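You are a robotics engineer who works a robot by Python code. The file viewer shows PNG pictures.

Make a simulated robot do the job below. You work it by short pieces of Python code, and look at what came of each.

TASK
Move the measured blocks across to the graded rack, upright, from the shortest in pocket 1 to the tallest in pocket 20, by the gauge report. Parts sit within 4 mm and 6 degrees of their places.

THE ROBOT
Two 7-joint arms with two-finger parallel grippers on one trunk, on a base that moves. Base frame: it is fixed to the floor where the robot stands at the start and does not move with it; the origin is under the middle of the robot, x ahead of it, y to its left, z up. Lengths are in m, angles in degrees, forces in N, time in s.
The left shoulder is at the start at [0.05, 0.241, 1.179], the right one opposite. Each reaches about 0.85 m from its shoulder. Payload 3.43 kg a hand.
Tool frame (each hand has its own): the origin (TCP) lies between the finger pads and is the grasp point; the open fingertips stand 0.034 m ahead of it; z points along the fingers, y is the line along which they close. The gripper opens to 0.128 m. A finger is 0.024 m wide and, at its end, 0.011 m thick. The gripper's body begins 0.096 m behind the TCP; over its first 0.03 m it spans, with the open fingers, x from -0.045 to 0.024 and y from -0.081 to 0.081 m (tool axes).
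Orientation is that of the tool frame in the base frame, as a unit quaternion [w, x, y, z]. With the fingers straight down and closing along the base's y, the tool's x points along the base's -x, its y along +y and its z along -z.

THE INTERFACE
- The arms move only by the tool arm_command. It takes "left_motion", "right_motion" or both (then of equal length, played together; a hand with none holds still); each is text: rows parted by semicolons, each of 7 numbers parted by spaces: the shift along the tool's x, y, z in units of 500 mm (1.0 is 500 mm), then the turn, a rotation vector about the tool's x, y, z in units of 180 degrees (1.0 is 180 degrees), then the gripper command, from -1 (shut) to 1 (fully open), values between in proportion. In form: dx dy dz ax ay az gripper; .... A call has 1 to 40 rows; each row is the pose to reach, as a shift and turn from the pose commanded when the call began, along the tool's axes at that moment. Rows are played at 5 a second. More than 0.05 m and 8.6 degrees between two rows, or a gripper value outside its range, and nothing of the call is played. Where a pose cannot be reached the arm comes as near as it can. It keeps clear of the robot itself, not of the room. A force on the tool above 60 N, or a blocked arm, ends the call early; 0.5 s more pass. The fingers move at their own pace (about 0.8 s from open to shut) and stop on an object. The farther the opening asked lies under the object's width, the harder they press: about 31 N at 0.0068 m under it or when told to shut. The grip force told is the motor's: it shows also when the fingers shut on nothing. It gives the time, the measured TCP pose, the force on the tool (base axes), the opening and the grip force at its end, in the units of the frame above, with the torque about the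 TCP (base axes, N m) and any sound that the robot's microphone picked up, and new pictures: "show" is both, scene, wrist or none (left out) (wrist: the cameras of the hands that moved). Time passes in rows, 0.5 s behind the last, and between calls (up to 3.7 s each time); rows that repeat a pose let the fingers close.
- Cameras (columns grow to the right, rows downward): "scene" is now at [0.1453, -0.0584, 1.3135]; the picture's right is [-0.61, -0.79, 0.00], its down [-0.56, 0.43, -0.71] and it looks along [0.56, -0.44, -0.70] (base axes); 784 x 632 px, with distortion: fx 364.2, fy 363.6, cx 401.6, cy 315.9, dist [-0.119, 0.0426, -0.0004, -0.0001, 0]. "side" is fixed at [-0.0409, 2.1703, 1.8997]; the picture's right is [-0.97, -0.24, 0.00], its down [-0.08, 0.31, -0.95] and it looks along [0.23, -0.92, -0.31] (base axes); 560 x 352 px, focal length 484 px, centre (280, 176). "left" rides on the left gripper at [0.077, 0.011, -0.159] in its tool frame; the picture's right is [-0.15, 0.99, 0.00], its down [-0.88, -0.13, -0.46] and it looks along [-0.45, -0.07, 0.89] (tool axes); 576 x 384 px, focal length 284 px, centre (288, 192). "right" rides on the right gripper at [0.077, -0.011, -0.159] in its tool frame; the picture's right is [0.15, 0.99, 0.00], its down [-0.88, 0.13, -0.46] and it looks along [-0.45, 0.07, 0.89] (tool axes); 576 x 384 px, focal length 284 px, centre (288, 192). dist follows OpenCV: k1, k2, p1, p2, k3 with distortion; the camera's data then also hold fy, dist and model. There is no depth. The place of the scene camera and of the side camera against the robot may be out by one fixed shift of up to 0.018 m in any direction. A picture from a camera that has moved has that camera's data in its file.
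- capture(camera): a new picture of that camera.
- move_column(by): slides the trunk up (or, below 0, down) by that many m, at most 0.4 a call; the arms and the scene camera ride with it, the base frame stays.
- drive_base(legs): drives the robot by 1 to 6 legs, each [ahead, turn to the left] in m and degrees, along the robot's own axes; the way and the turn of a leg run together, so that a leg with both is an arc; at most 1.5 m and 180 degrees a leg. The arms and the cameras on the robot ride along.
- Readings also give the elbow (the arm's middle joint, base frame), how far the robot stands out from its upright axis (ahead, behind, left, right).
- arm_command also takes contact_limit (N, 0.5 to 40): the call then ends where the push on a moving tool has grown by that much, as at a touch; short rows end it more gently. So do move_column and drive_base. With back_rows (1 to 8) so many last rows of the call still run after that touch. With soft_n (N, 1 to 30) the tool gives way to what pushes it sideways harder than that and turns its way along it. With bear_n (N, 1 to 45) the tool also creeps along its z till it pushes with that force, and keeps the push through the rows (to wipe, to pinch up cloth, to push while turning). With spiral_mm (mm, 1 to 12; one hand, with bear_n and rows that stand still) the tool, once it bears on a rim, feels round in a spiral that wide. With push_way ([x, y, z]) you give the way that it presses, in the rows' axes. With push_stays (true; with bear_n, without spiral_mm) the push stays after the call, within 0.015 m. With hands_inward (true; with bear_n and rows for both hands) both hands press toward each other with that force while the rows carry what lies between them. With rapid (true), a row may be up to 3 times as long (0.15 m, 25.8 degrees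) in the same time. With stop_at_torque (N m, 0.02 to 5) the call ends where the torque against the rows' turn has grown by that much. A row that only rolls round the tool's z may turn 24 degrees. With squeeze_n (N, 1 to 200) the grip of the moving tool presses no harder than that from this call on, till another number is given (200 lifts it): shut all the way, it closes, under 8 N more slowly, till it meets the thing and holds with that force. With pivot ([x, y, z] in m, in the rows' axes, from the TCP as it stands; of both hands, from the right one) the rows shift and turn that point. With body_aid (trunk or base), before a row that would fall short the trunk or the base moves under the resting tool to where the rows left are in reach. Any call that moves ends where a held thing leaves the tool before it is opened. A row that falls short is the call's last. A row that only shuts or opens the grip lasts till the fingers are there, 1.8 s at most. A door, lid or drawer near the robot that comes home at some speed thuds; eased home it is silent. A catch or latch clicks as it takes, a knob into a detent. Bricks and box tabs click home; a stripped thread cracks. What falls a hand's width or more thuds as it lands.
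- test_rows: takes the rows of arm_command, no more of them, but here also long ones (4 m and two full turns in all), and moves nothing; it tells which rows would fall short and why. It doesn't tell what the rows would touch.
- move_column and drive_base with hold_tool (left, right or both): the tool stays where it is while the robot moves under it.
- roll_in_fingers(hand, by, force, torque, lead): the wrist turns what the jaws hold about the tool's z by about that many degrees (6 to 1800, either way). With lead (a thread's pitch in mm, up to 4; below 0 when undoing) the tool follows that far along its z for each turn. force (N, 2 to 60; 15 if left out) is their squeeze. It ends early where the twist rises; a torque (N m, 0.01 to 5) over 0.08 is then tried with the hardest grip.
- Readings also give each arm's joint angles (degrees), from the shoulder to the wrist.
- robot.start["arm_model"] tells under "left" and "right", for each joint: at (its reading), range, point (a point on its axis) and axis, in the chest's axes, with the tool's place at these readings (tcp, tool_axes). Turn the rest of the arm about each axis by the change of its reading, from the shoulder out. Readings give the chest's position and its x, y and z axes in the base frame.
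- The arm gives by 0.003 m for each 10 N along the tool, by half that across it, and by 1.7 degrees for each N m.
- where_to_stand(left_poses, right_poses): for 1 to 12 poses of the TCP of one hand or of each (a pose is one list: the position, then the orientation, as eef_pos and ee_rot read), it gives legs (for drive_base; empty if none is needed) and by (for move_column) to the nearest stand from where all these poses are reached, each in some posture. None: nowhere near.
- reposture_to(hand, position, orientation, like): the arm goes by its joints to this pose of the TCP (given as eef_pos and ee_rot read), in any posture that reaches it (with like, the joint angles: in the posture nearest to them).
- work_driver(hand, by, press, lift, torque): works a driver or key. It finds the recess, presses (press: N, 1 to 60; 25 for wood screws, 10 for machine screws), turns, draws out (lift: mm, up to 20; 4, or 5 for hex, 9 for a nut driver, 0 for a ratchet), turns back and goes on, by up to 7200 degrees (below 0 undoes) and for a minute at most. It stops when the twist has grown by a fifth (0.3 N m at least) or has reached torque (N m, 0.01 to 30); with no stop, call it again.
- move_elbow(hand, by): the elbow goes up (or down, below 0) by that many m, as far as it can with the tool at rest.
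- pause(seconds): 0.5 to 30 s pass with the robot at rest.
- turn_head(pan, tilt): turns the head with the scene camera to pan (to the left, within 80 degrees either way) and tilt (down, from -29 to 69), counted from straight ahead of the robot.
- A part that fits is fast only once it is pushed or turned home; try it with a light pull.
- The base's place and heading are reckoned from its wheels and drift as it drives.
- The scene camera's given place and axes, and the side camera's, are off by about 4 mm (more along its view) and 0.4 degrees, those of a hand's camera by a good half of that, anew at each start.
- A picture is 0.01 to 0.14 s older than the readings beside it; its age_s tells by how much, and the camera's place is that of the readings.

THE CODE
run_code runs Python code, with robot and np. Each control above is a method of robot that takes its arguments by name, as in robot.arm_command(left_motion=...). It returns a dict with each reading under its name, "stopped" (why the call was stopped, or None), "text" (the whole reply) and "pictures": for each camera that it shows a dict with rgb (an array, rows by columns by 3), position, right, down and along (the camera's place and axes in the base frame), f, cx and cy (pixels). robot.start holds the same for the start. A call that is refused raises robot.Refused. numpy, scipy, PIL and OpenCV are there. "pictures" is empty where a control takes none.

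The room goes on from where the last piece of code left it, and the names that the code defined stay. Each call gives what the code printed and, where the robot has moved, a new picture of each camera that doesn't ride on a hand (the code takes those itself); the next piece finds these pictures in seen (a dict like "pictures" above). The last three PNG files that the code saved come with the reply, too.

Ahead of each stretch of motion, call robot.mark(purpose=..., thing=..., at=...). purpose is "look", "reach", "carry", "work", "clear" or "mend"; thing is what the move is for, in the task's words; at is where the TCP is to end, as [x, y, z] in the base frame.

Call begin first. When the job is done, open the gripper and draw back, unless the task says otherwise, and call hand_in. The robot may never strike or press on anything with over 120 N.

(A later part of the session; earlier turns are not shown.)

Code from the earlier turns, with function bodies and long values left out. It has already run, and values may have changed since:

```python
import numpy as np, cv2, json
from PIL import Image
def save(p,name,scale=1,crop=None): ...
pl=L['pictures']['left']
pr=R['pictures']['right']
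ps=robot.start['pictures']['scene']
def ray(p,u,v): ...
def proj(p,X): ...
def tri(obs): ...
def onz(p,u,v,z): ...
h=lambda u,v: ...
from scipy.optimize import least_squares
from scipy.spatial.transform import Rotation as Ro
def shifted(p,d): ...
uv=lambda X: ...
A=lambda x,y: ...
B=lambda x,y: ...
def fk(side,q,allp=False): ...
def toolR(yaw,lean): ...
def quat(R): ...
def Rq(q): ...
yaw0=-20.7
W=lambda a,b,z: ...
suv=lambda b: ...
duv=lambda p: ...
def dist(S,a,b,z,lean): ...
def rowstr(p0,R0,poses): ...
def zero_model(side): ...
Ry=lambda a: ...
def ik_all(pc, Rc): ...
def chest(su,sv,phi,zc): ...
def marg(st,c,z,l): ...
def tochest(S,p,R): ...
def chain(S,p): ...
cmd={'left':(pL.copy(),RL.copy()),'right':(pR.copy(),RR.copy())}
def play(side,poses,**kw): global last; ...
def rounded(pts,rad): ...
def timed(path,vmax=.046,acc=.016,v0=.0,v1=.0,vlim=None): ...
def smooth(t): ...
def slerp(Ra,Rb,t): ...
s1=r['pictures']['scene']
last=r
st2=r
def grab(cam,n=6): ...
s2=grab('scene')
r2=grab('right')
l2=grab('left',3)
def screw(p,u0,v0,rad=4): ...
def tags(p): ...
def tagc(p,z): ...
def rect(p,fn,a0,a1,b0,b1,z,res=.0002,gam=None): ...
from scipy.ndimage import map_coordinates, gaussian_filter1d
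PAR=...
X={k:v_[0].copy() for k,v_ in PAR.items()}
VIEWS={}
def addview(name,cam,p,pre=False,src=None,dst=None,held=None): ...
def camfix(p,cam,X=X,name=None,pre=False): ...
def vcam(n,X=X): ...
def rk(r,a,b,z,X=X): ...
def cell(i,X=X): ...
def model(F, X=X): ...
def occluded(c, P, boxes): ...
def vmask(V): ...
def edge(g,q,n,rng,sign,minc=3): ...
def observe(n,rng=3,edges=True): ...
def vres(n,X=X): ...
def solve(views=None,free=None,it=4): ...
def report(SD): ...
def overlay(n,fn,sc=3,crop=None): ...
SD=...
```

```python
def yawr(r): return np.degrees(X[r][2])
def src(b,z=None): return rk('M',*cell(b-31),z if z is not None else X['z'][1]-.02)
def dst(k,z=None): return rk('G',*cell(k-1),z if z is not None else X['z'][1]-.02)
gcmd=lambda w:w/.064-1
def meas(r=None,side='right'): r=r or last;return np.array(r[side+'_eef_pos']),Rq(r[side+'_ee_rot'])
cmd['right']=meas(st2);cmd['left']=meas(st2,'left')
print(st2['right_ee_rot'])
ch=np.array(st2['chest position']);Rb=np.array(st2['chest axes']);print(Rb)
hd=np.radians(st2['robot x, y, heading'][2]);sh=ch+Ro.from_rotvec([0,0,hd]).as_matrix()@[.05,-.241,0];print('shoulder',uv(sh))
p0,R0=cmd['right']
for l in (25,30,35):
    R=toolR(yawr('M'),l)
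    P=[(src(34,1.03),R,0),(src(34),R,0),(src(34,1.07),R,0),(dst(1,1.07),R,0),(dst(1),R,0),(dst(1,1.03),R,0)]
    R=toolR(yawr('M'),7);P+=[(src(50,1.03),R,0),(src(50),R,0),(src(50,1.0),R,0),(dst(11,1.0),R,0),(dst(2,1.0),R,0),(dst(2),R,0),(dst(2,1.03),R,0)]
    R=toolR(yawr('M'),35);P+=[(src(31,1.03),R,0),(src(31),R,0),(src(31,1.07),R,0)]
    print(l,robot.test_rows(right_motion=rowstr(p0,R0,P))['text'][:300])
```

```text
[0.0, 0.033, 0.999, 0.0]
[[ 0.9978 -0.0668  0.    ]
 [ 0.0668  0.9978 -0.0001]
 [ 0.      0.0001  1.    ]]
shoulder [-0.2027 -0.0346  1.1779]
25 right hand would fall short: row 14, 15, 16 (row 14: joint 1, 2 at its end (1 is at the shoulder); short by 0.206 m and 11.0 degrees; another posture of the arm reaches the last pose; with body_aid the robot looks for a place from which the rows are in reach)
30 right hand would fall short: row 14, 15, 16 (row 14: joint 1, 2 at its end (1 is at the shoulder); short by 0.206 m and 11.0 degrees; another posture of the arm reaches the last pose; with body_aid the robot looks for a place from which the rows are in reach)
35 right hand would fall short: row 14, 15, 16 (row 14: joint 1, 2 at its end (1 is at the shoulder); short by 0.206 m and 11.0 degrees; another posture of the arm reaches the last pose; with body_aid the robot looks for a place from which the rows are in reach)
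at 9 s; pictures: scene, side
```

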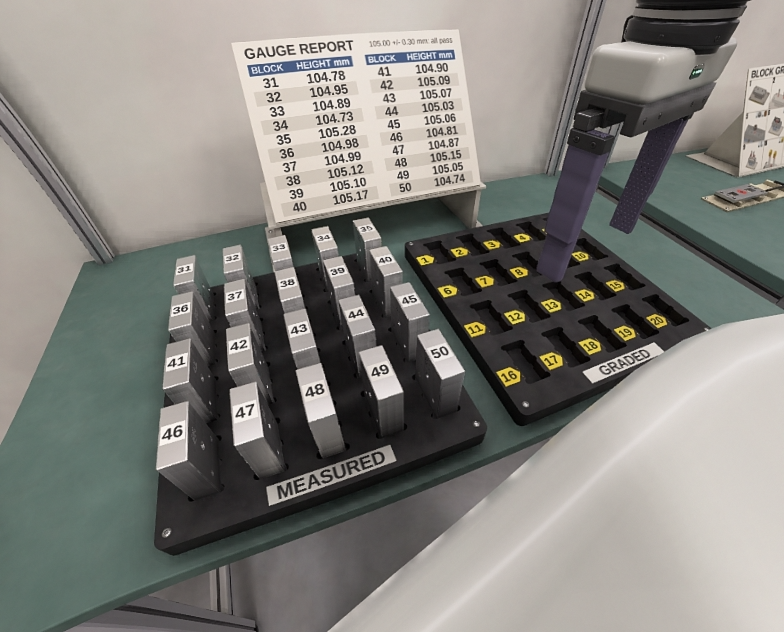

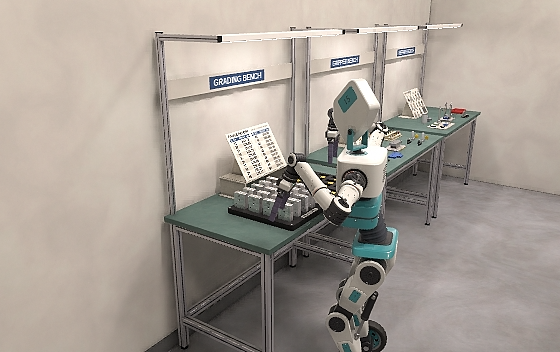

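```python
def T(P,**k): return robot.test_rows(right_motion=rowstr(*cmd['right'],P))['text']
yM=yawr('M');Rl=lambda l:toolR(yawr('M'),l)
tail=[(src(31,1.03),Rl(35),0),(src(31),Rl(35),0)]
mid=[(src(34,1.07),Rl(25),0),(dst(1,1.07),Rl(25),0),(dst(1),Rl(25),0),(dst(1,1.03),Rl(25),0),(src(50,1.03),Rl(7),0),(src(50),Rl(7),0),(src(50,1.0),Rl(7),0),(dst(11,1.0),Rl(7),0),(dst(2,1.0),Rl(7),0),(dst(2),Rl(7),0),(dst(2,1.03),Rl(7),0)]
for name,lead in [('direct',[]),('a',[(dst(6,1.05),Rl(35),0)]),('b',[(dst(6,1.04),Rl(45),0)]),('c',[(dst(11,1.05),Rl(30),0)]),('d',[(dst(11,1.04),Rl(40),0)]),('e',[(dst(1,1.04),Rl(40),0)]),('f',[(dst(7,1.03),Rl(45),0)])]:
    P=lead+[(src(34,1.035),Rl(25),0),(src(34),Rl(25),0)]
    print(name,'|',T(P+tail)[:70],'|',T(P+mid+tail)[:70])
```

```text
direct | right hand would fall short: row 3, 4 (row 3: joint 1, 2 at its end (1 | right hand would fall short: row 14, 15 (row 14: joint 1, 2 at its end
a | right hand would fall short: row 4, 5 (row 4: joint 1, 2 at its end (1 | right hand would fall short: row 15, 16 (row 15: joint 1, 2 at its end
b | every row is in reach | every row is in reach
c | every row is in reach | every row is in reach
d | every row is in reach | every row is in reach
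e | right hand would fall short: row 4, 5 (row 4: joint 1, 2 at its end (1 | right hand would fall short: row 15, 16 (row 15: joint 1, 2 at its end
f | every row is in reach | every row is in reach
at 9 s; pictures: scene, side
```

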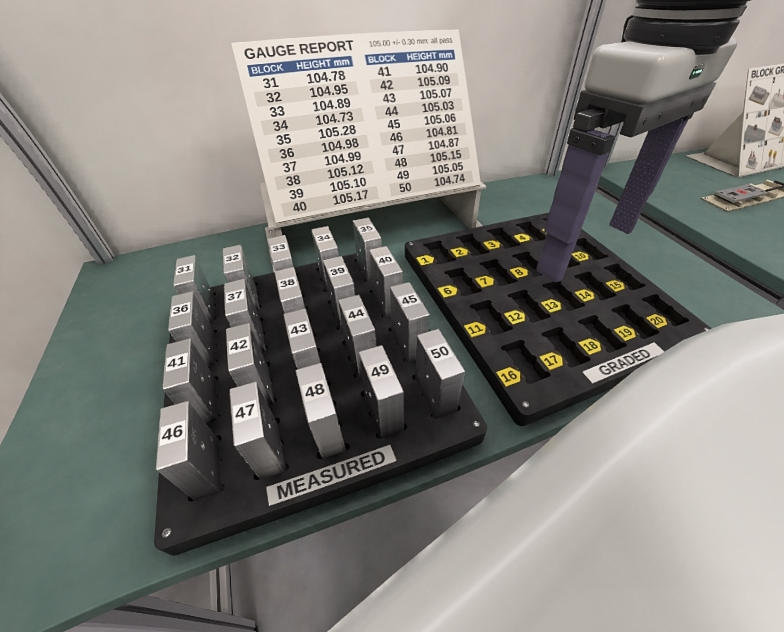

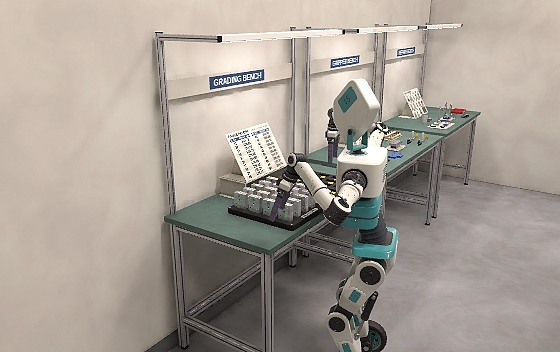

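```python
p0,R0=cmd['right'];R1=Rl(30);tgt=src(34,1.032)
P,sk,L=timed(rounded([p0,dst(11,1.045),tgt],.07),vlim=lambda p:.022 if np.linalg.norm(p-p0)<.12 else .046)
poses=[(p,slerp(R0,R1,min(1,(i+1)/7)),gcmd(.128+(.054-.128)*smooth(s/L*1.3))) for i,(p,s) in enumerate(zip(P,sk))]
print(len(poses),T(poses+tail))
ok='every' in T(poses+tail)
if ok:
    robot.mark(purpose='reach',thing='block 34',at=src(34).tolist())
    r=play('right',poses);print(r['text'])
    pm,Rm=meas();print('err',(pm-tgt)*1000,np.degrees(Ro.from_matrix(Rm@R1.T).as_rotvec()))
    r3=grab('right',4);s3=grab('scene',4);save(r3,'r.png',2)
```

```text
15 every row is in reach
t: 12.8
left_eef_pos: [0.4256, 0.2799, 1.0976]
left_ee_rot: [0.174, 0.03, 0.984, -0.007]
left_contact_force: [0.0, 0.5, -0.7]
left_torque: [-0.04, -0.01, 0.01]
left_gripper_width: 0.128
left_finger_force: 0.0
left_joint angles: [116.7, 93.0, -83.3, 131.1, -81.2, 100.2, -140.8]
left_elbow: [0.1501, 0.4701, 1.1831]
right_eef_pos: [0.6729, -0.387, 1.0318]
right_ee_rot: [0.255, 0.167, 0.951, -0.045]
right_contact_force: [-1.2, 0.3, -0.3]
right_torque: [0.01, -0.01, 0.02]
right_gripper_width: 0.054
right_finger_force: 0.1
right_joint angles: [68.6, 32.5, -45.9, 86.9, 41.8, -100.9, 48.4]
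right_elbow: [0.3395, -0.4923, 1.0953]
right joints allow a turn about the tool's z of: [170.0, -230.0]
trunk travel left (down, up): [-0.351, 0.05]
robot x, y, heading: [0.0578, -0.0795, -3.7]
stands out: [0.667, 0.28, 0.614, 0.47]
chest position: [0.0615, -0.0782, 1.1784]
chest axes: [[0.9978, -0.0665, 0.0001], [0.0665, 0.9978, 0.0001], [-0.0001, -0.0001, 1.0]]
head pan, tilt: [-37.8, 44.6]
err [ 0.9515  1.4075 -0.2   ] [-0.031  -0.0147  0.3206]
at 13 s; pictures: scene, side, r.png
```

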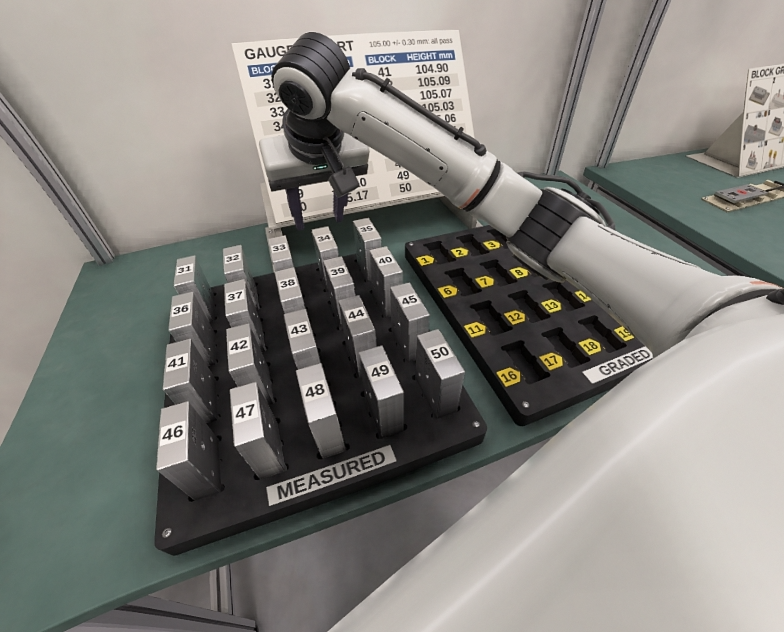

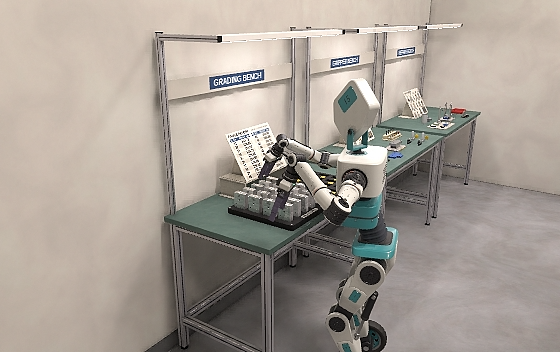

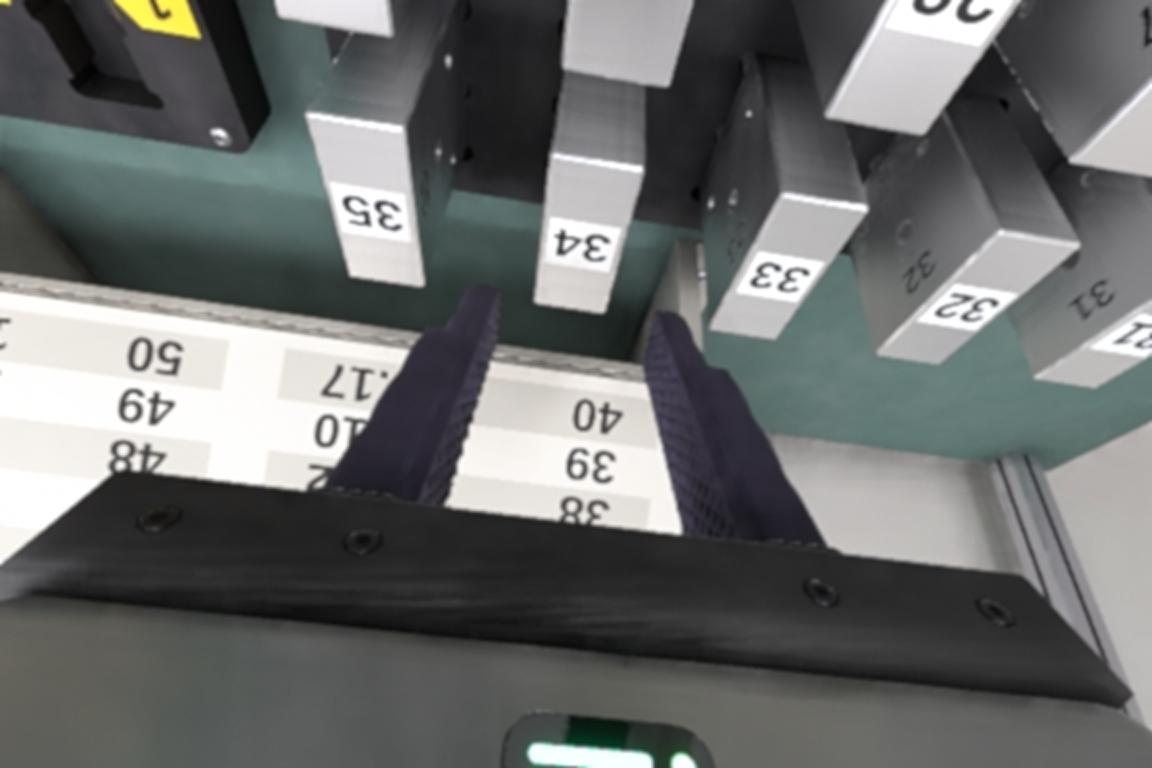

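```python
addview('r3','right',r3)
for rng in (5,2):
    observe('r3',rng);SD=solve()
report(SD);overlay('r3','a.png',3)
# camera in tool frame
def toolcam(p,r):
    c=camfix(p,'right');pm,Rm=meas(r);q=dict(c)
    q['position']=Rm.T@(c['position']-pm)
    for k in('right','down','along'): q[k]=Rm.T@c[k]
    return q
tc=toolcam(r3,last);print(tc['position'],tc['right'],tc['along'])
def onplane(c,uu,vv,ax,val):
    o,d=ray(c,uu,vv);return o+d*(val-o[ax])/d[ax]
for q in [(158,518),(362,541),(821,593),(994,611)]: print(onplane(tc,(q[0]+.5)/2-.5,(q[1]+.5)/2-.5,0,.024)*1000)
# rectify fingers on tool plane x=+0.012 and x=-0.012
ims=[]
for p in (r3,r2):
    t=dict(tc);t['rgb']=p['rgb']
    im=rect(t,lambda a,b,z:np.array([z,b,a]),-.075,.045,-.09,.09,.012,res=.000125,gam=1.5)
    for y in (-.064,-.027,0,.027,.064): im[:,int(round((.09-y)/.000125))]=(255,0,0)
    ims.append(im)
Image.fromarray(ims[0]).save('b.png');Image.fromarray(ims[1]).save('c.png')
```

```text
G [ 319.6  -492.96 -355.04] +- [1.14 1.53 1.22]
M [ 473.82  -75.78 -354.31] +- [1.09 1.68 1.29]
z [888.86 973.61] +- [1.74 1.63]
pitch [98.11 75.  ] +- [0.19 0.15]
tag [-14.87  36.7    0.35] +- [0.16 0.16 0.2 ]
scr [ -63.39  338.82   41.95 -327.84    1.28] +- [0.24 0.76 0.22 0.67 0.3 ]
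blk [72.42 30.2 ] +- [0.18 0.09]
poc [74.16 32.27] +- [0.18 0.12]
right [-0.94 -0.32  0.91 -0.19  4.94 -5.03] +- [1.51 1.38 1.06 1.25 0.92 1.07]
left [0.64 1.14 1.61 0.11 4.98 1.23] +- [1.75 1.46 1.28 1.56 1.44 1.45]
scene [ 2.46 10.7  -1.45 -6.03 -3.72  1.45] +- [1.49 1.45 1.4  0.83 1.09 1.07]
odo [ 0.72 -0.96  1.93] +- [0.47 0.45 0.79]
{'s1': (528, 0.09), 'pr': (179, 0.09), 'pl': (171, 0.13), 's2': (549, 0.11), 'r2': (246, 0.11), 'l2': (31, 0.18), 'r3': (94, 0.13)}
[ 0.0781 -0.012  -0.1581] [ 0.1528  0.9883 -0.0021] [-0.4513  0.0716  0.8895]
[  24.      -55.842  -103.0258]
[  24.      -31.0115 -102.9981]
[  24.       29.7822 -102.9757]
[  24.       54.864  -102.6678]
at 13 s; pictures: a.png, b.png, c.png
```

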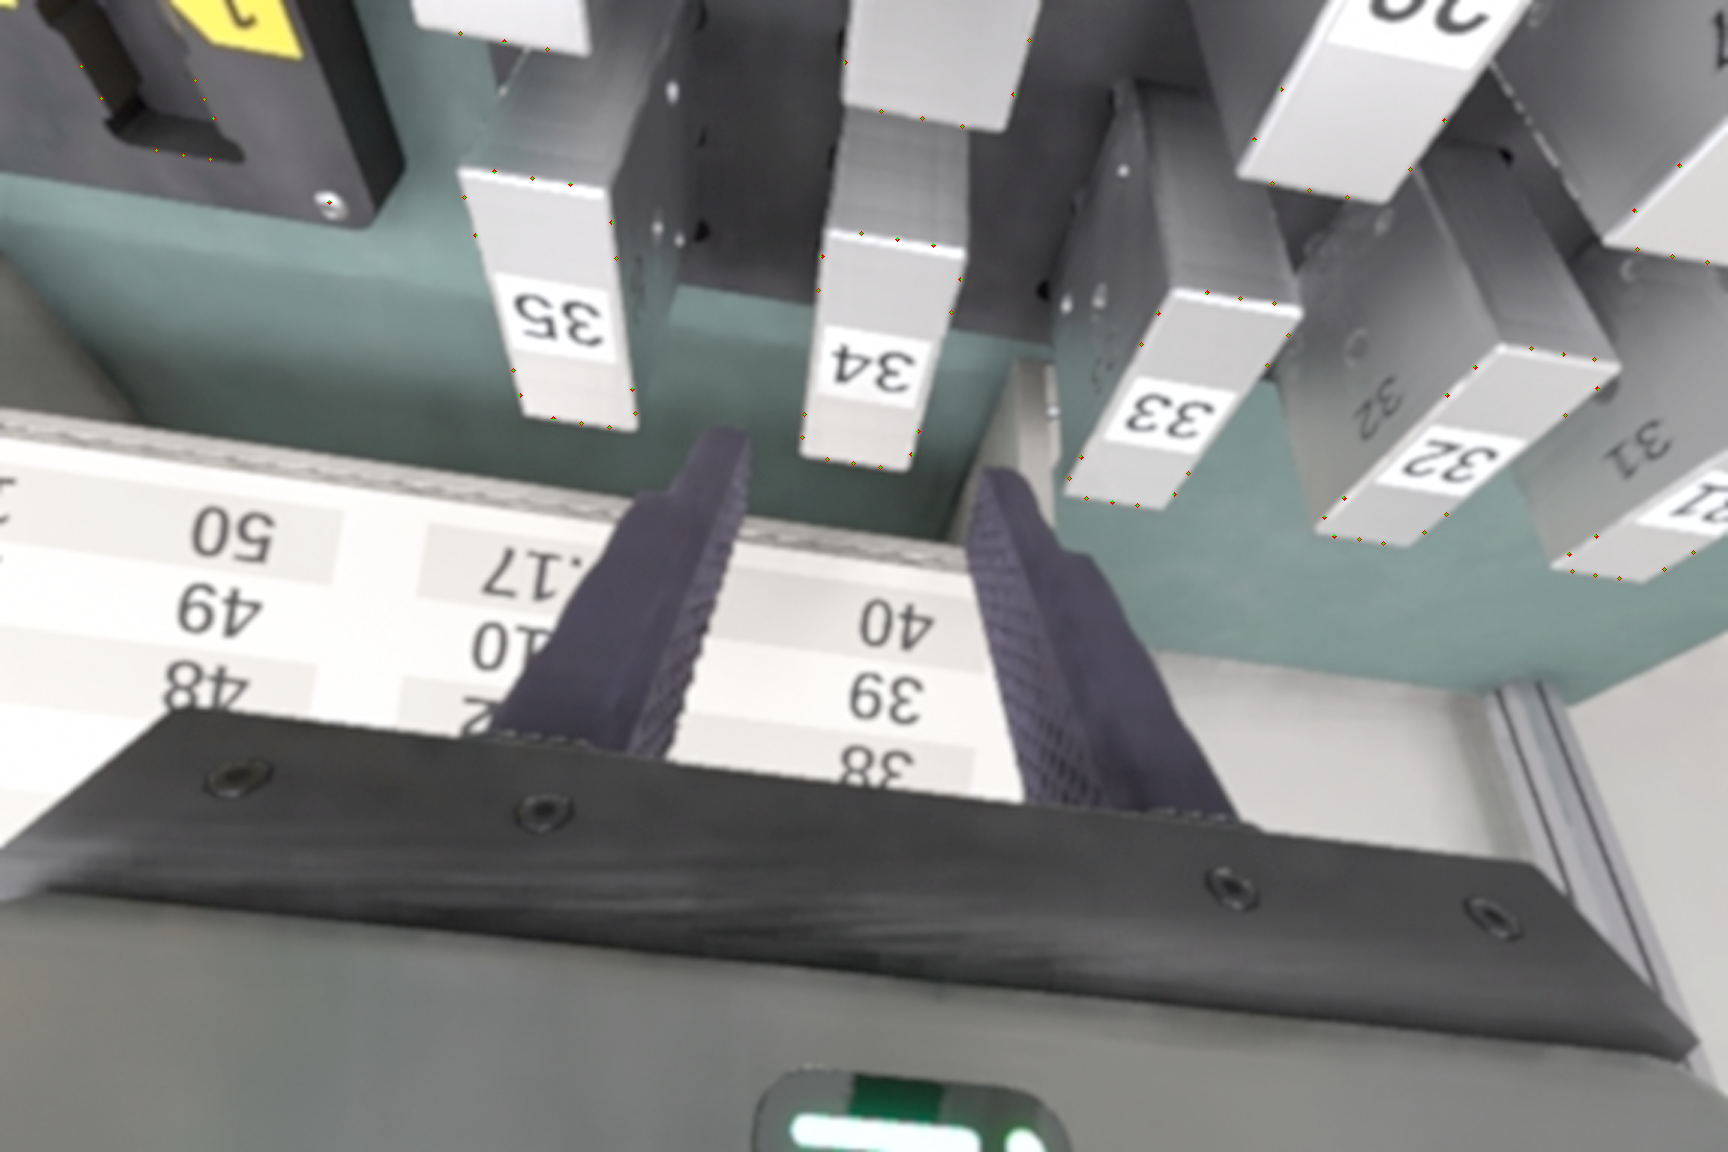

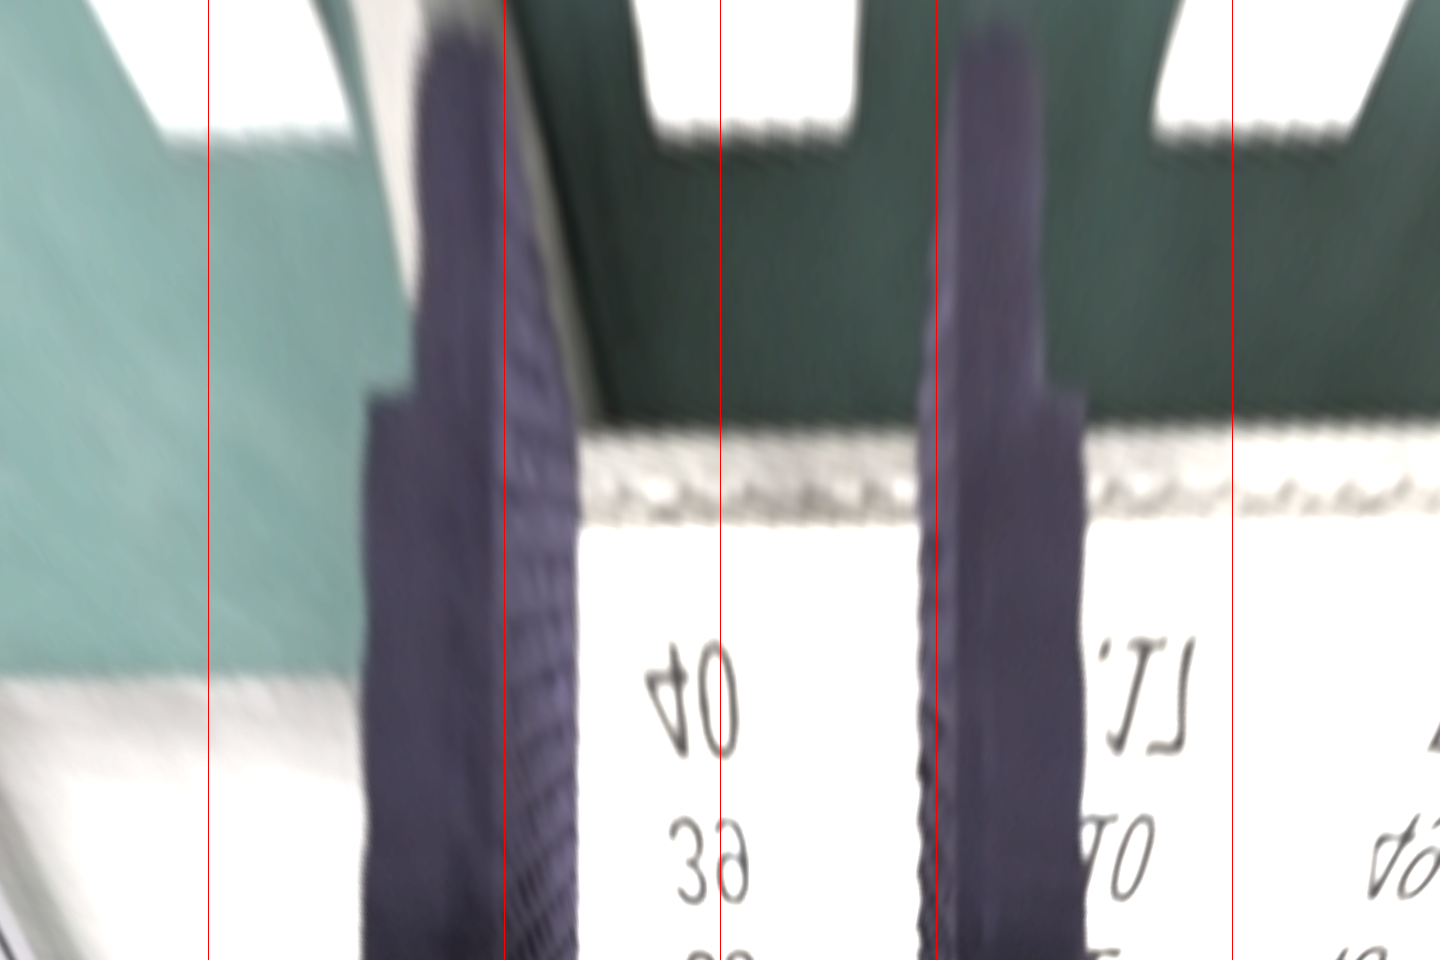

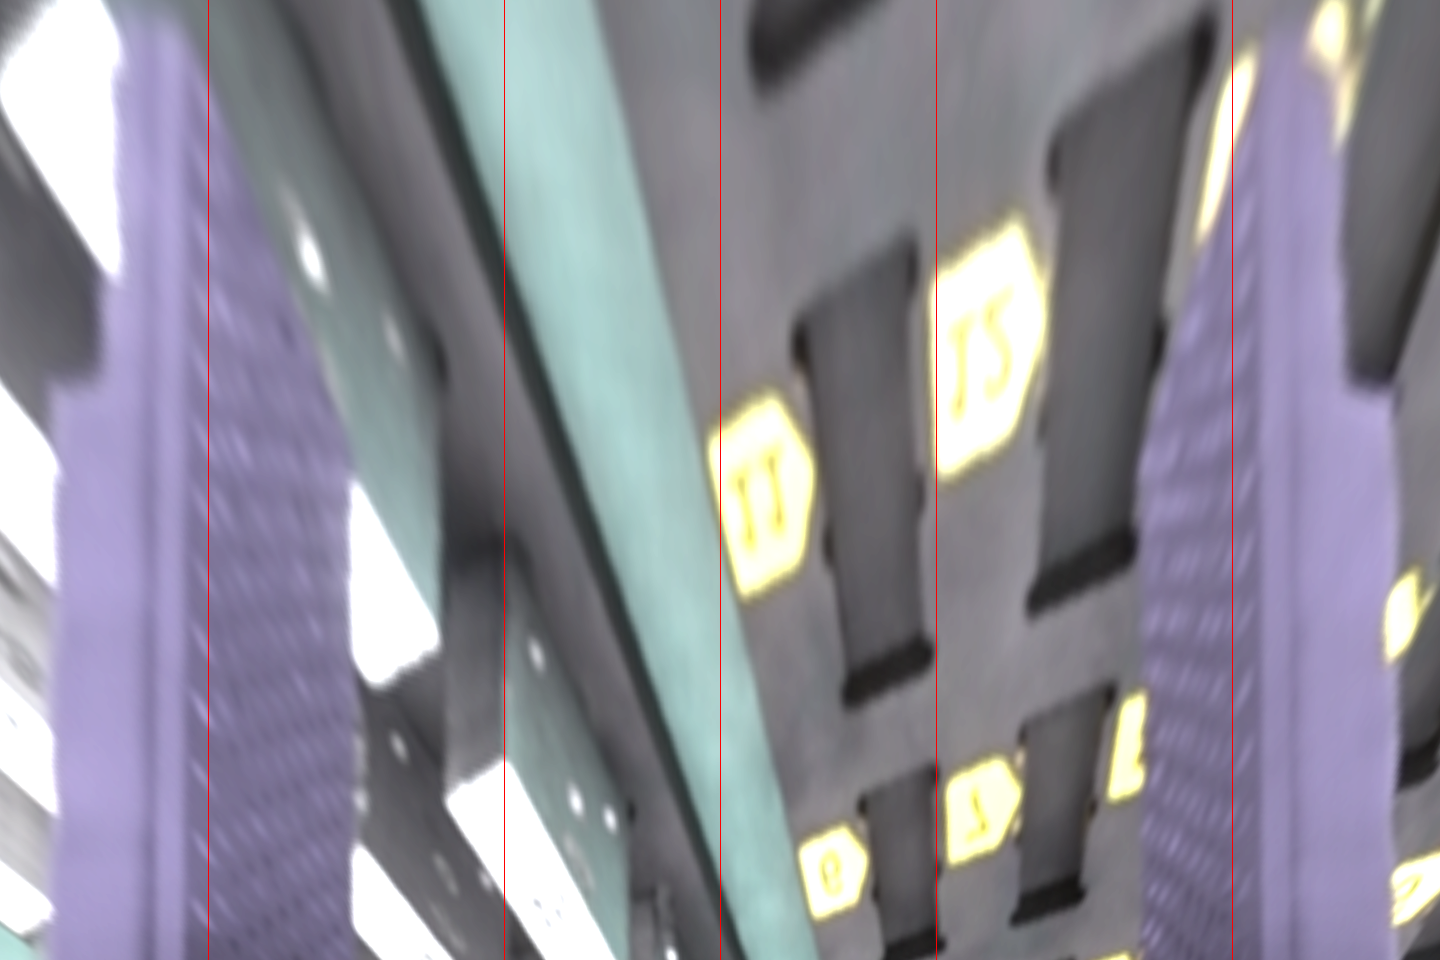

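```python
PAR['right'][0][0]=-.00041;PAR['right'][1][0]=.00015
SD=solve();report(SD)
def err(p,R,r=None):
    pm,Rm=meas(r);Rz=Ro.from_rotvec([0,0,X['G'][2]]).as_matrix()
    return 'dpos(u,v,z)mm %s drot(u,v,z)deg %s'%(np.round(Rz.T@(pm-p)*1000,1),np.round(Rz.T@np.degrees(Ro.from_matrix(Rm@R.T).as_rotvec()),2))
def brief(r): return 't %.1f stopped %s F %s T %s w %.4f f %.1f elbow %s q %s'%(r['t'],r['stopped'],r['right_contact_force'],r['right_torque'],r['right_gripper_width'],r['right_finger_force'],r['right_elbow'],r['right_joint angles'])
cmd['right']=meas();p0,R0=cmd['right'];R1=Rl(30);tgt=src(34)
P,sk,L=timed(rounded([p0,src(34,1.01),tgt],.01),acc=.012)
poses=[(p,slerp(R0,R1,min(1,2*s/L)),gcmd(.054)) for p,s in zip(P,sk)]+[(tgt,R1,-1)]*2
robot.mark(purpose='reach',thing='block 34',at=tgt.tolist())
r=play('right',poses);print(brief(r));print(err(tgt,R1));gr=r
r4=grab('right',4);save(r4,'r.png',2)
```

```text
G [ 319.69 -492.44 -355.05] +- [1.12 0.37 1.22]
M [ 473.9   -75.24 -354.29] +- [1.06 0.68 1.29]
z [889.   973.76] +- [1.69 1.57]
pitch [98.12 75.  ] +- [0.18 0.15]
tag [-14.87  36.7    0.35] +- [0.16 0.16 0.2 ]
scr [ -63.39  338.85   41.95 -327.85    1.28] +- [0.24 0.75 0.22 0.67 0.3 ]
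blk [72.43 30.2 ] +- [0.18 0.09]
poc [74.17 32.27] +- [0.18 0.12]
right [-0.42 -0.17  0.8  -0.24  4.92 -5.05] +- [0.15 1.31 1.02 1.24 0.92 1.07]
left [1.16 1.17 1.46 0.07 5.02 1.21] +- [0.87 1.45 1.21 1.55 1.43 1.44]
scene [ 2.02 10.81 -1.78 -6.   -3.74  1.45] +- [0.77 1.42 1.03 0.83 1.09 1.07]
odo [ 0.75 -0.97  1.93] +- [0.46 0.45 0.79]
{'s1': (528, 0.09), 'pr': (179, 0.09), 'pl': (171, 0.13), 's2': (549, 0.11), 'r2': (246, 0.1), 'l2': (31, 0.18), 'r3': (94, 0.13)}
t 14.9 stopped None F [0.1, -0.2, 1.1] T [0.04, 0.04, -0.01] w 0.0300 f 30.9 elbow [0.3194, -0.4997, 1.0625] q [60.4, 34.2, -48.8, 88.0, 38.4, -92.5, 51.5]
dpos(u,v,z)mm [-2.2  0.7 -0.9] drot(u,v,z)deg [-0.12 -0.07 -0.14]
at 15 s; pictures: scene, side, r.png
```

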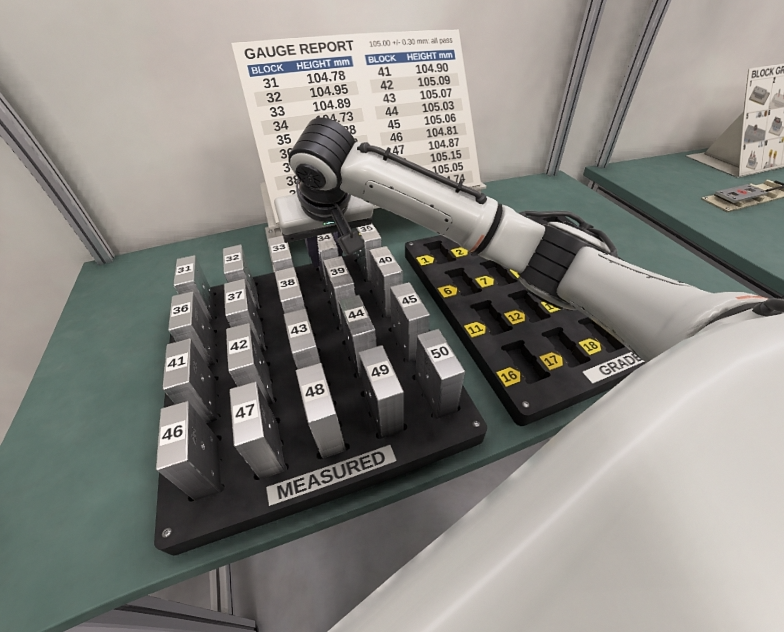

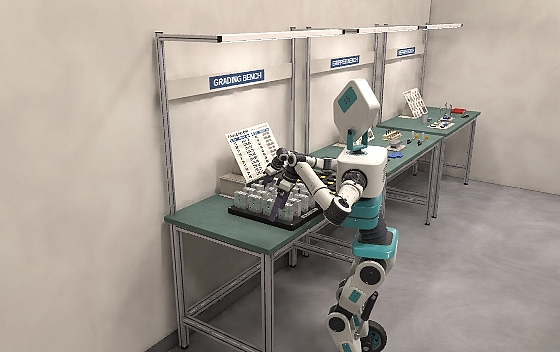

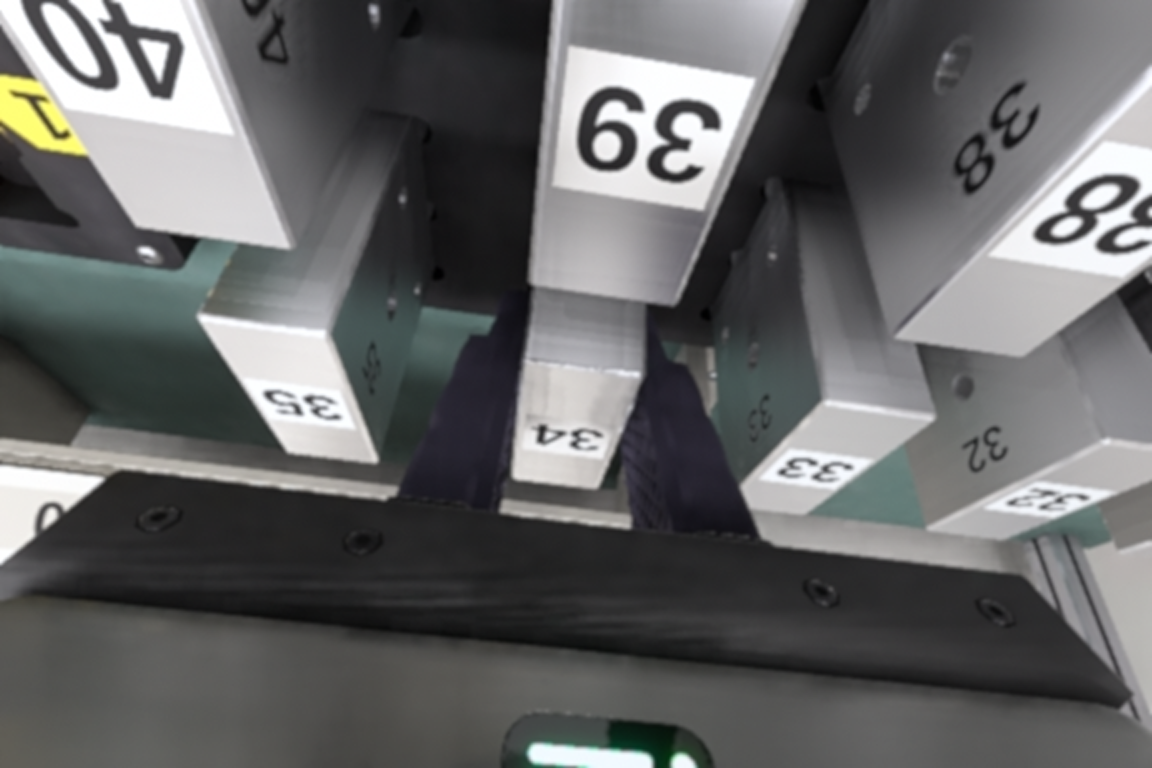

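```python
SRC=set(range(31,51));DST={}
def uvG(P): return (np.atleast_2d(P)-[*X['G'][:2],0])@Ro.from_rotvec([0,0,X['G'][2]]).as_matrix()
def obstacles(excl=None): 
    o=[src(b) for b in SRC if b!=excl]+[dst(k) for k in DST if k!=excl]
    return uvG(np.array(o)) if o else np.zeros((0,3))
def clear_block(path,b):
    Q=uvG(path);ob=obstacles(b)
    if len(ob)==0: return True
    d=Q[:,None,:]-ob[None]
    return not ((abs(d[...,0])<.072+.016)&(abs(d[...,1])<.030+.026)&(d[...,2]<.105+.018)).any()
def dense(path):
    s=np.r_[0,np.cumsum(np.linalg.norm(np.diff(path,axis=0),axis=1))];ss=np.linspace(0,s[-1],300)
    return np.stack([np.interp(ss,s,path[:,k]) for k in range(3)],1)
up=lambda p,h_:np.array(p)+[0,0,h_]
def plan_carry(b,k,p0,pe,R0,R1,vias=([],)):
    c=[]
    for via in vias:
      for h1 in (.065,.09,.11,.13,.14):
        for h2 in (.07,.09,.11,.13,.14):
            a=up(p0,h1);e=np.array([*pe[:2],p0[2]+h2]);n=len(via)
            vv=[np.array([*q[:2],a[2]+(e[2]-a[2])*(i+1)/(n+1)]) if len(q)==2 else np.array(q) for i,q in enumerate(via)]
            path=rounded([p0,a,*vv,e,pe],[min(.055,h1-.035)]+[.1]*n+[min(.055,h2-.045)])
            if clear_block(dense(path),b): c.append((np.linalg.norm(np.diff(path,axis=0),axis=1).sum(),h1,h2,path))
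    c.sort(key=lambda x:x[0]);t=''
    for L,h1,h2,path in c[:14]:
        def vl(p):
            if np.linalg.norm((p-p0)[:2])<.003 and p[2]<p0[2]+.022: return .012
            if np.linalg.norm((p-pe)[:2])<.003 and p[2]<pe[2]+.01: return .008
            return .044
        P,sk,L=timed(path,acc=.012,vlim=vl)
        poses=[(p,slerp(R0,R1,smooth(s/L)),-1) for p,s in zip(P,sk)]
        t=T(poses+[(up(pe,-.027),R1,-1)])
        if 'every' in t: print('carry h',h1,h2,'rows',len(poses));return poses
    print('NO PATH',len(c),t);return None
addview('r4','right',r4,src=SRC-{34},held=src(34,X['z'][1]))
VIEWS['r4']['skipM']=34
def obs_clean(n,rng):
    observe(n,rng);V=VIEWS[n]
    if V['obs'] is not None and 'skipM' in V:
        F=V['obs'][0];m=~((F[:,0]==5)&(F[:,1]==V['skipM']-31));V['obs']=tuple(a[m] for a in V['obs'])
for rng in (5,2): obs_clean('r4',rng);SD=solve(it=2)
report(SD)
p0,R0=cmd['right'];pe=p0+dst(1)-src(34)+[0,0,.028]
poses=plan_carry(34,1,p0,pe,R0,R0)
robot.mark(purpose='carry',thing='block 34 to pocket 1',at=dst(1).tolist())
r=play('right',poses);print(brief(r));print(err(pe,R0));SRC.discard(34)
r5=grab('right',4);save(r5,'r.png',3)
```

```text
G [ 319.45 -492.36 -355.34] +- [1.08 0.35 1.1 ]
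M [ 473.75  -75.31 -354.55] +- [1.   0.63 1.19]
z [889.52 974.28] +- [1.59 1.47]
pitch [98.1  74.98] +- [0.18 0.14]
tag [-14.86  36.68   0.35] +- [0.16 0.16 0.2 ]
scr [ -63.36  338.88   41.98 -327.77    1.26] +- [0.23 0.69 0.22 0.64 0.27]
blk [72.47 30.27] +- [0.17 0.09]
poc [74.15 32.25] +- [0.18 0.12]
right [-0.42 -0.22  0.33 -0.18  4.97 -4.35] +- [0.15 1.3  0.94 1.04 0.87 0.94]
left [1.15 1.41 1.09 0.04 4.78 1.56] +- [0.81 1.44 1.14 1.53 1.4  1.38]
scene [ 2.04 10.53 -2.14 -6.04 -3.47  1.74] +- [0.72 1.39 0.98 0.82 1.02 1.  ]
odo [ 0.73 -0.97  2.11] +- [0.46 0.45 0.78]
{'s1': (528, 0.09), 'pr': (179, 0.09), 'pl': (171, 0.12), 's2': (549, 0.11), 'r2': (246, 0.11), 'l2': (31, 0.16), 'r3': (94, 0.13), 'r4': (59, 0.23)}
carry h 0.14 0.13 rows 15
t 18.9 stopped None F [0.5, 0.0, -6.6] T [-0.01, -0.02, 0.04] w 0.0300 f 30.9 elbow [0.2024, -0.601, 1.0937] q [48.7, 62.7, -32.9, 92.4, 55.6, -83.6, 32.3]
dpos(u,v,z)mm [-1.4  1.3 -1.6] drot(u,v,z)deg [-0.12 -0.07 -0.14]
at 19 s; pictures: scene, side, r.png
```

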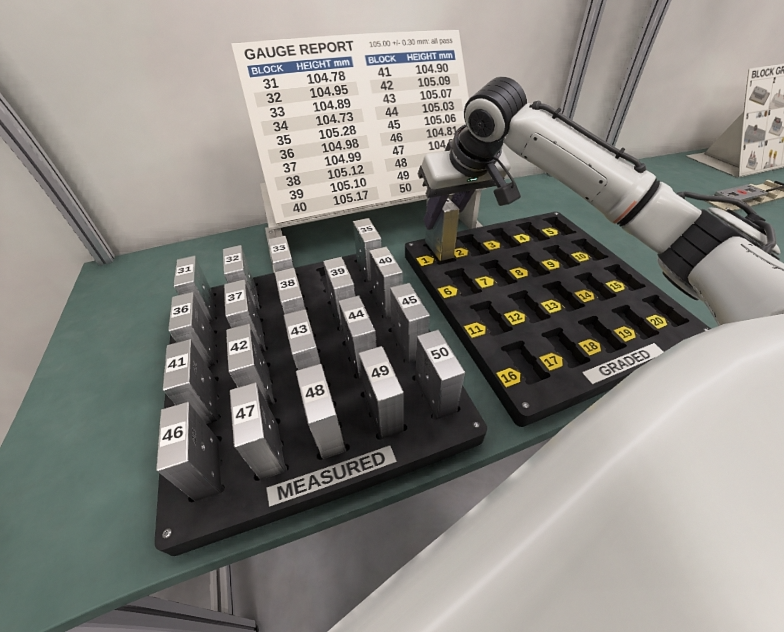

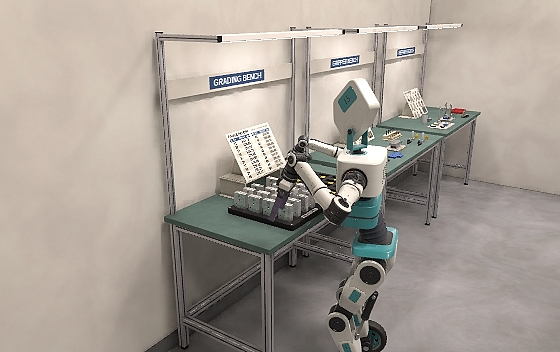

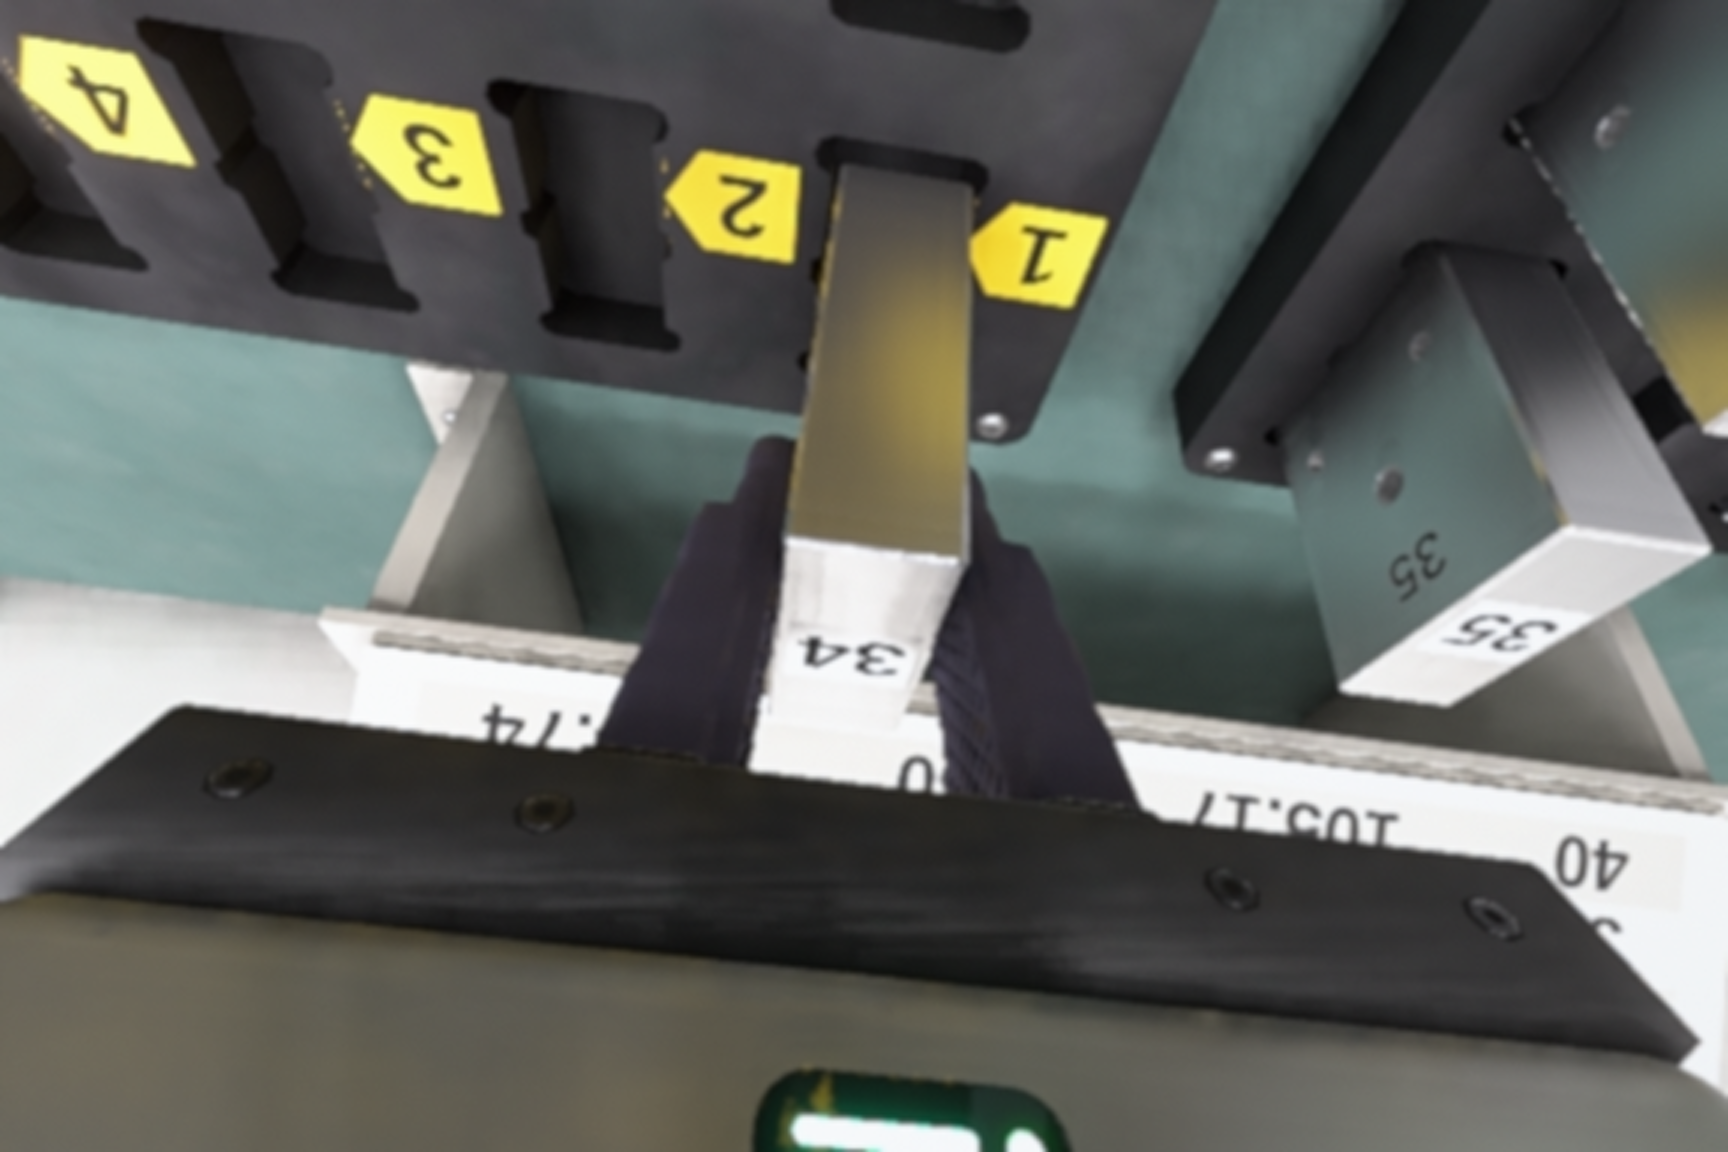

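```python
def Rrack(): return Ro.from_rotvec([0,0,X['G'][2]]).as_matrix()
def inhand(b,r):
    pm,Rm=meas(r);c=src(b,X['z'][1]-.105);t=Rm.T@(c-pm);Rb=Rm.T@Ro.from_rotvec([0,0,X['M'][2]]).as_matrix()
    # the pads centre and square the block: keep only x,z and pitch
    t[1]=0;zb=Rb[:,2].copy();zb[1]=0;zb/=np.linalg.norm(zb);yb=np.array([0,1.,0])
    return t,np.stack([np.cross(yb,zb),yb,zb],1)
def blockpose(ih,k,r):
    pm,Rm=meas(r);c=pm+Rm@ih[0];Rb=Rm@ih[1]
    return np.r_[Rrack().T@(c-dst(k,X['z'][1]-.105)),Ro.from_matrix(Rrack().T@Rb).as_rotvec()]
def fitheld(n,k,x0,fn=None):
    c=vcam(n);g=VIEWS[n]['p']['rgb'].astype(float).mean(2);a,b_=.036,.01505
    E=[((-a,s*b_,z),(0,0,1),(0,s,0),-1 if z<.03 or z>.075 else 0) for s in(-1,1) for z in (.004,.009,.014,.019,.024,.029,.036,.043,.05,.057,.085,.092,.099)]
    E+=[((-a,y,0),(0,1,0),(0,0,-1),-1) for y in np.linspace(-.011,.011,9)]
    E+=[((x,s*b_,.105),(1,0,0),(0,s,0),-1) for s in(-1,1) for x in (-.03,-.022,-.014,-.006)]
    E+=[((-a,y,.105),(0,1,0),(0,0,-1),-1) for y in np.linspace(-.01,.01,5)]
    Pm=np.array([e[0] for e in E]);Tg=np.array([e[1] for e in E]);Ou=np.array([e[2] for e in E]);o=dst(k,X['z'][1]-.105)
    pj=lambda x,P:proj(c,o+(x[:3]+Ro.from_rotvec(x[3:]).apply(P))@Rrack().T)
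    x=x0.copy();sg=np.array([.0015,.0015,.0005,.006,.005,.005])
    for rng in (4,2):
        q=pj(x,Pm);t=pj(x,Pm+Tg*.001)-q;oo=pj(x,Pm+Ou*.001)-q;I=[];Q=[];N=[]
        for i in range(len(E)):
            if not(5<q[i,0]<570 and 4<q[i,1]<260): continue
            nn=np.array([-t[i,1],t[i,0]]);nn/=np.linalg.norm(nn);nn*=np.sign(nn@oo[i]);z=edge(g,q[i],nn,rng,E[i][3],4)
            if z is not None: I.append(i);Q.append(z);N.append(nn)
        Q=np.array(Q);N=np.array(N);res=lambda x:((pj(x,Pm[I])-Q)*N).sum(1)
        def f(y):
            e=res(x0+y*sg)/.5;return np.r_[np.sign(e)*np.sqrt(2.25*np.log1p(e*e/2.25)),y]
        x=x0+least_squares(f,(x-x0)/sg).x*sg
    if fn:
        sc=5;im=cv2.resize(VIEWS[n]['p']['rgb'],None,fx=sc,fy=sc,interpolation=cv2.INTER_CUBIC);im=(255*(im/255)**.7).astype(np.uint8)
        dot=lambda a,col,r_:cv2.circle(im,tuple(((a+.5)*sc-.5).round().astype(int).tolist()),r_,col,-1)
        for a_,b2 in zip(pj(x,Pm[I]),Q): dot(a_,(255,0,0),3);dot(b2,(0,255,0),1)
        for a_ in proj(c,model(np.array([(3,k-1,s,t) for s,t in [(-1,t) for t in np.linspace(-1,1,9)]+[(s,t) for s in(-.8,-.6) for t in(-1,1)]],float))): dot(a_,(0,255,255),2)
        Image.fromarray(im[:260*sc,200*sc:400*sc]).save(fn)
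    return x,len(I),np.median(abs(res(x)))
fm=lambda x:'pos mm %s rot deg %s'%(np.round(x[:3]*1000,2),np.round(np.degrees(x[3:]),2))
hv=last
addview('r5','right',r5,src=SRC,held=dst(1,X['z'][1]+.027))
for rng in (5,2): obs_clean('r5',rng);SD=solve(it=2)
report(SD);print(X['vr5']*1000)
ih=inhand(34,gr);x0=blockpose(ih,1,hv);print('kin',fm(x0))
x,n_,e=fitheld('r5',1,x0,'a.png');print('vis',fm(x),n_,e);overlay('r5','b.png',3)
```

```text
G [ 319.41 -492.17 -356.26] +- [0.9  0.31 0.94]
M [ 474.26  -75.39 -356.02] +- [0.9  0.58 1.02]
z [888.82 973.61] +- [1.3  1.21]
pitch [98.03 74.95] +- [0.14 0.11]
tag [-14.88  36.73   0.39] +- [0.15 0.15 0.2 ]
scr [ -63.36  338.86   42.   -327.92    1.17] +- [0.22 0.55 0.19 0.52 0.26]
blk [72.47 30.27] +- [0.16 0.08]
poc [74.2  32.25] +- [0.15 0.11]
right [-0.42 -0.63  1.13 -0.15  4.49 -3.31] +- [0.15 1.07 0.85 1.   0.81 0.79]
left [1.14 1.52 1.87 0.01 4.6  2.71] +- [0.76 1.29 1.06 1.52 1.39 1.29]
scene [ 1.72 10.81 -1.48 -6.29 -2.81  2.6 ] +- [0.67 1.17 0.9  0.81 0.95 0.92]
odo [ 0.81 -0.81  2.14] +- [0.46 0.43 0.77]
{'s1': (528, 0.09), 'pr': (179, 0.1), 'pl': (171, 0.13), 's2': (549, 0.1), 'r2': (246, 0.12), 'l2': (31, 0.15), 'r3': (94, 0.13), 'r4': (59, 0.2), 'r5': (60, 0.21)}
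[-0.1185  0.171   0.4927 -0.2946  0.0049  0.1851]
kin pos mm [ 1.1   1.37 27.3 ] rot deg [-0.12  0.   -0.03]
vis pos mm [ 0.9   1.18 26.8 ] rot deg [-0.19 -0.36  0.17] 45 0.22945534347919805
at 19 s; pictures: a.png, b.png
```

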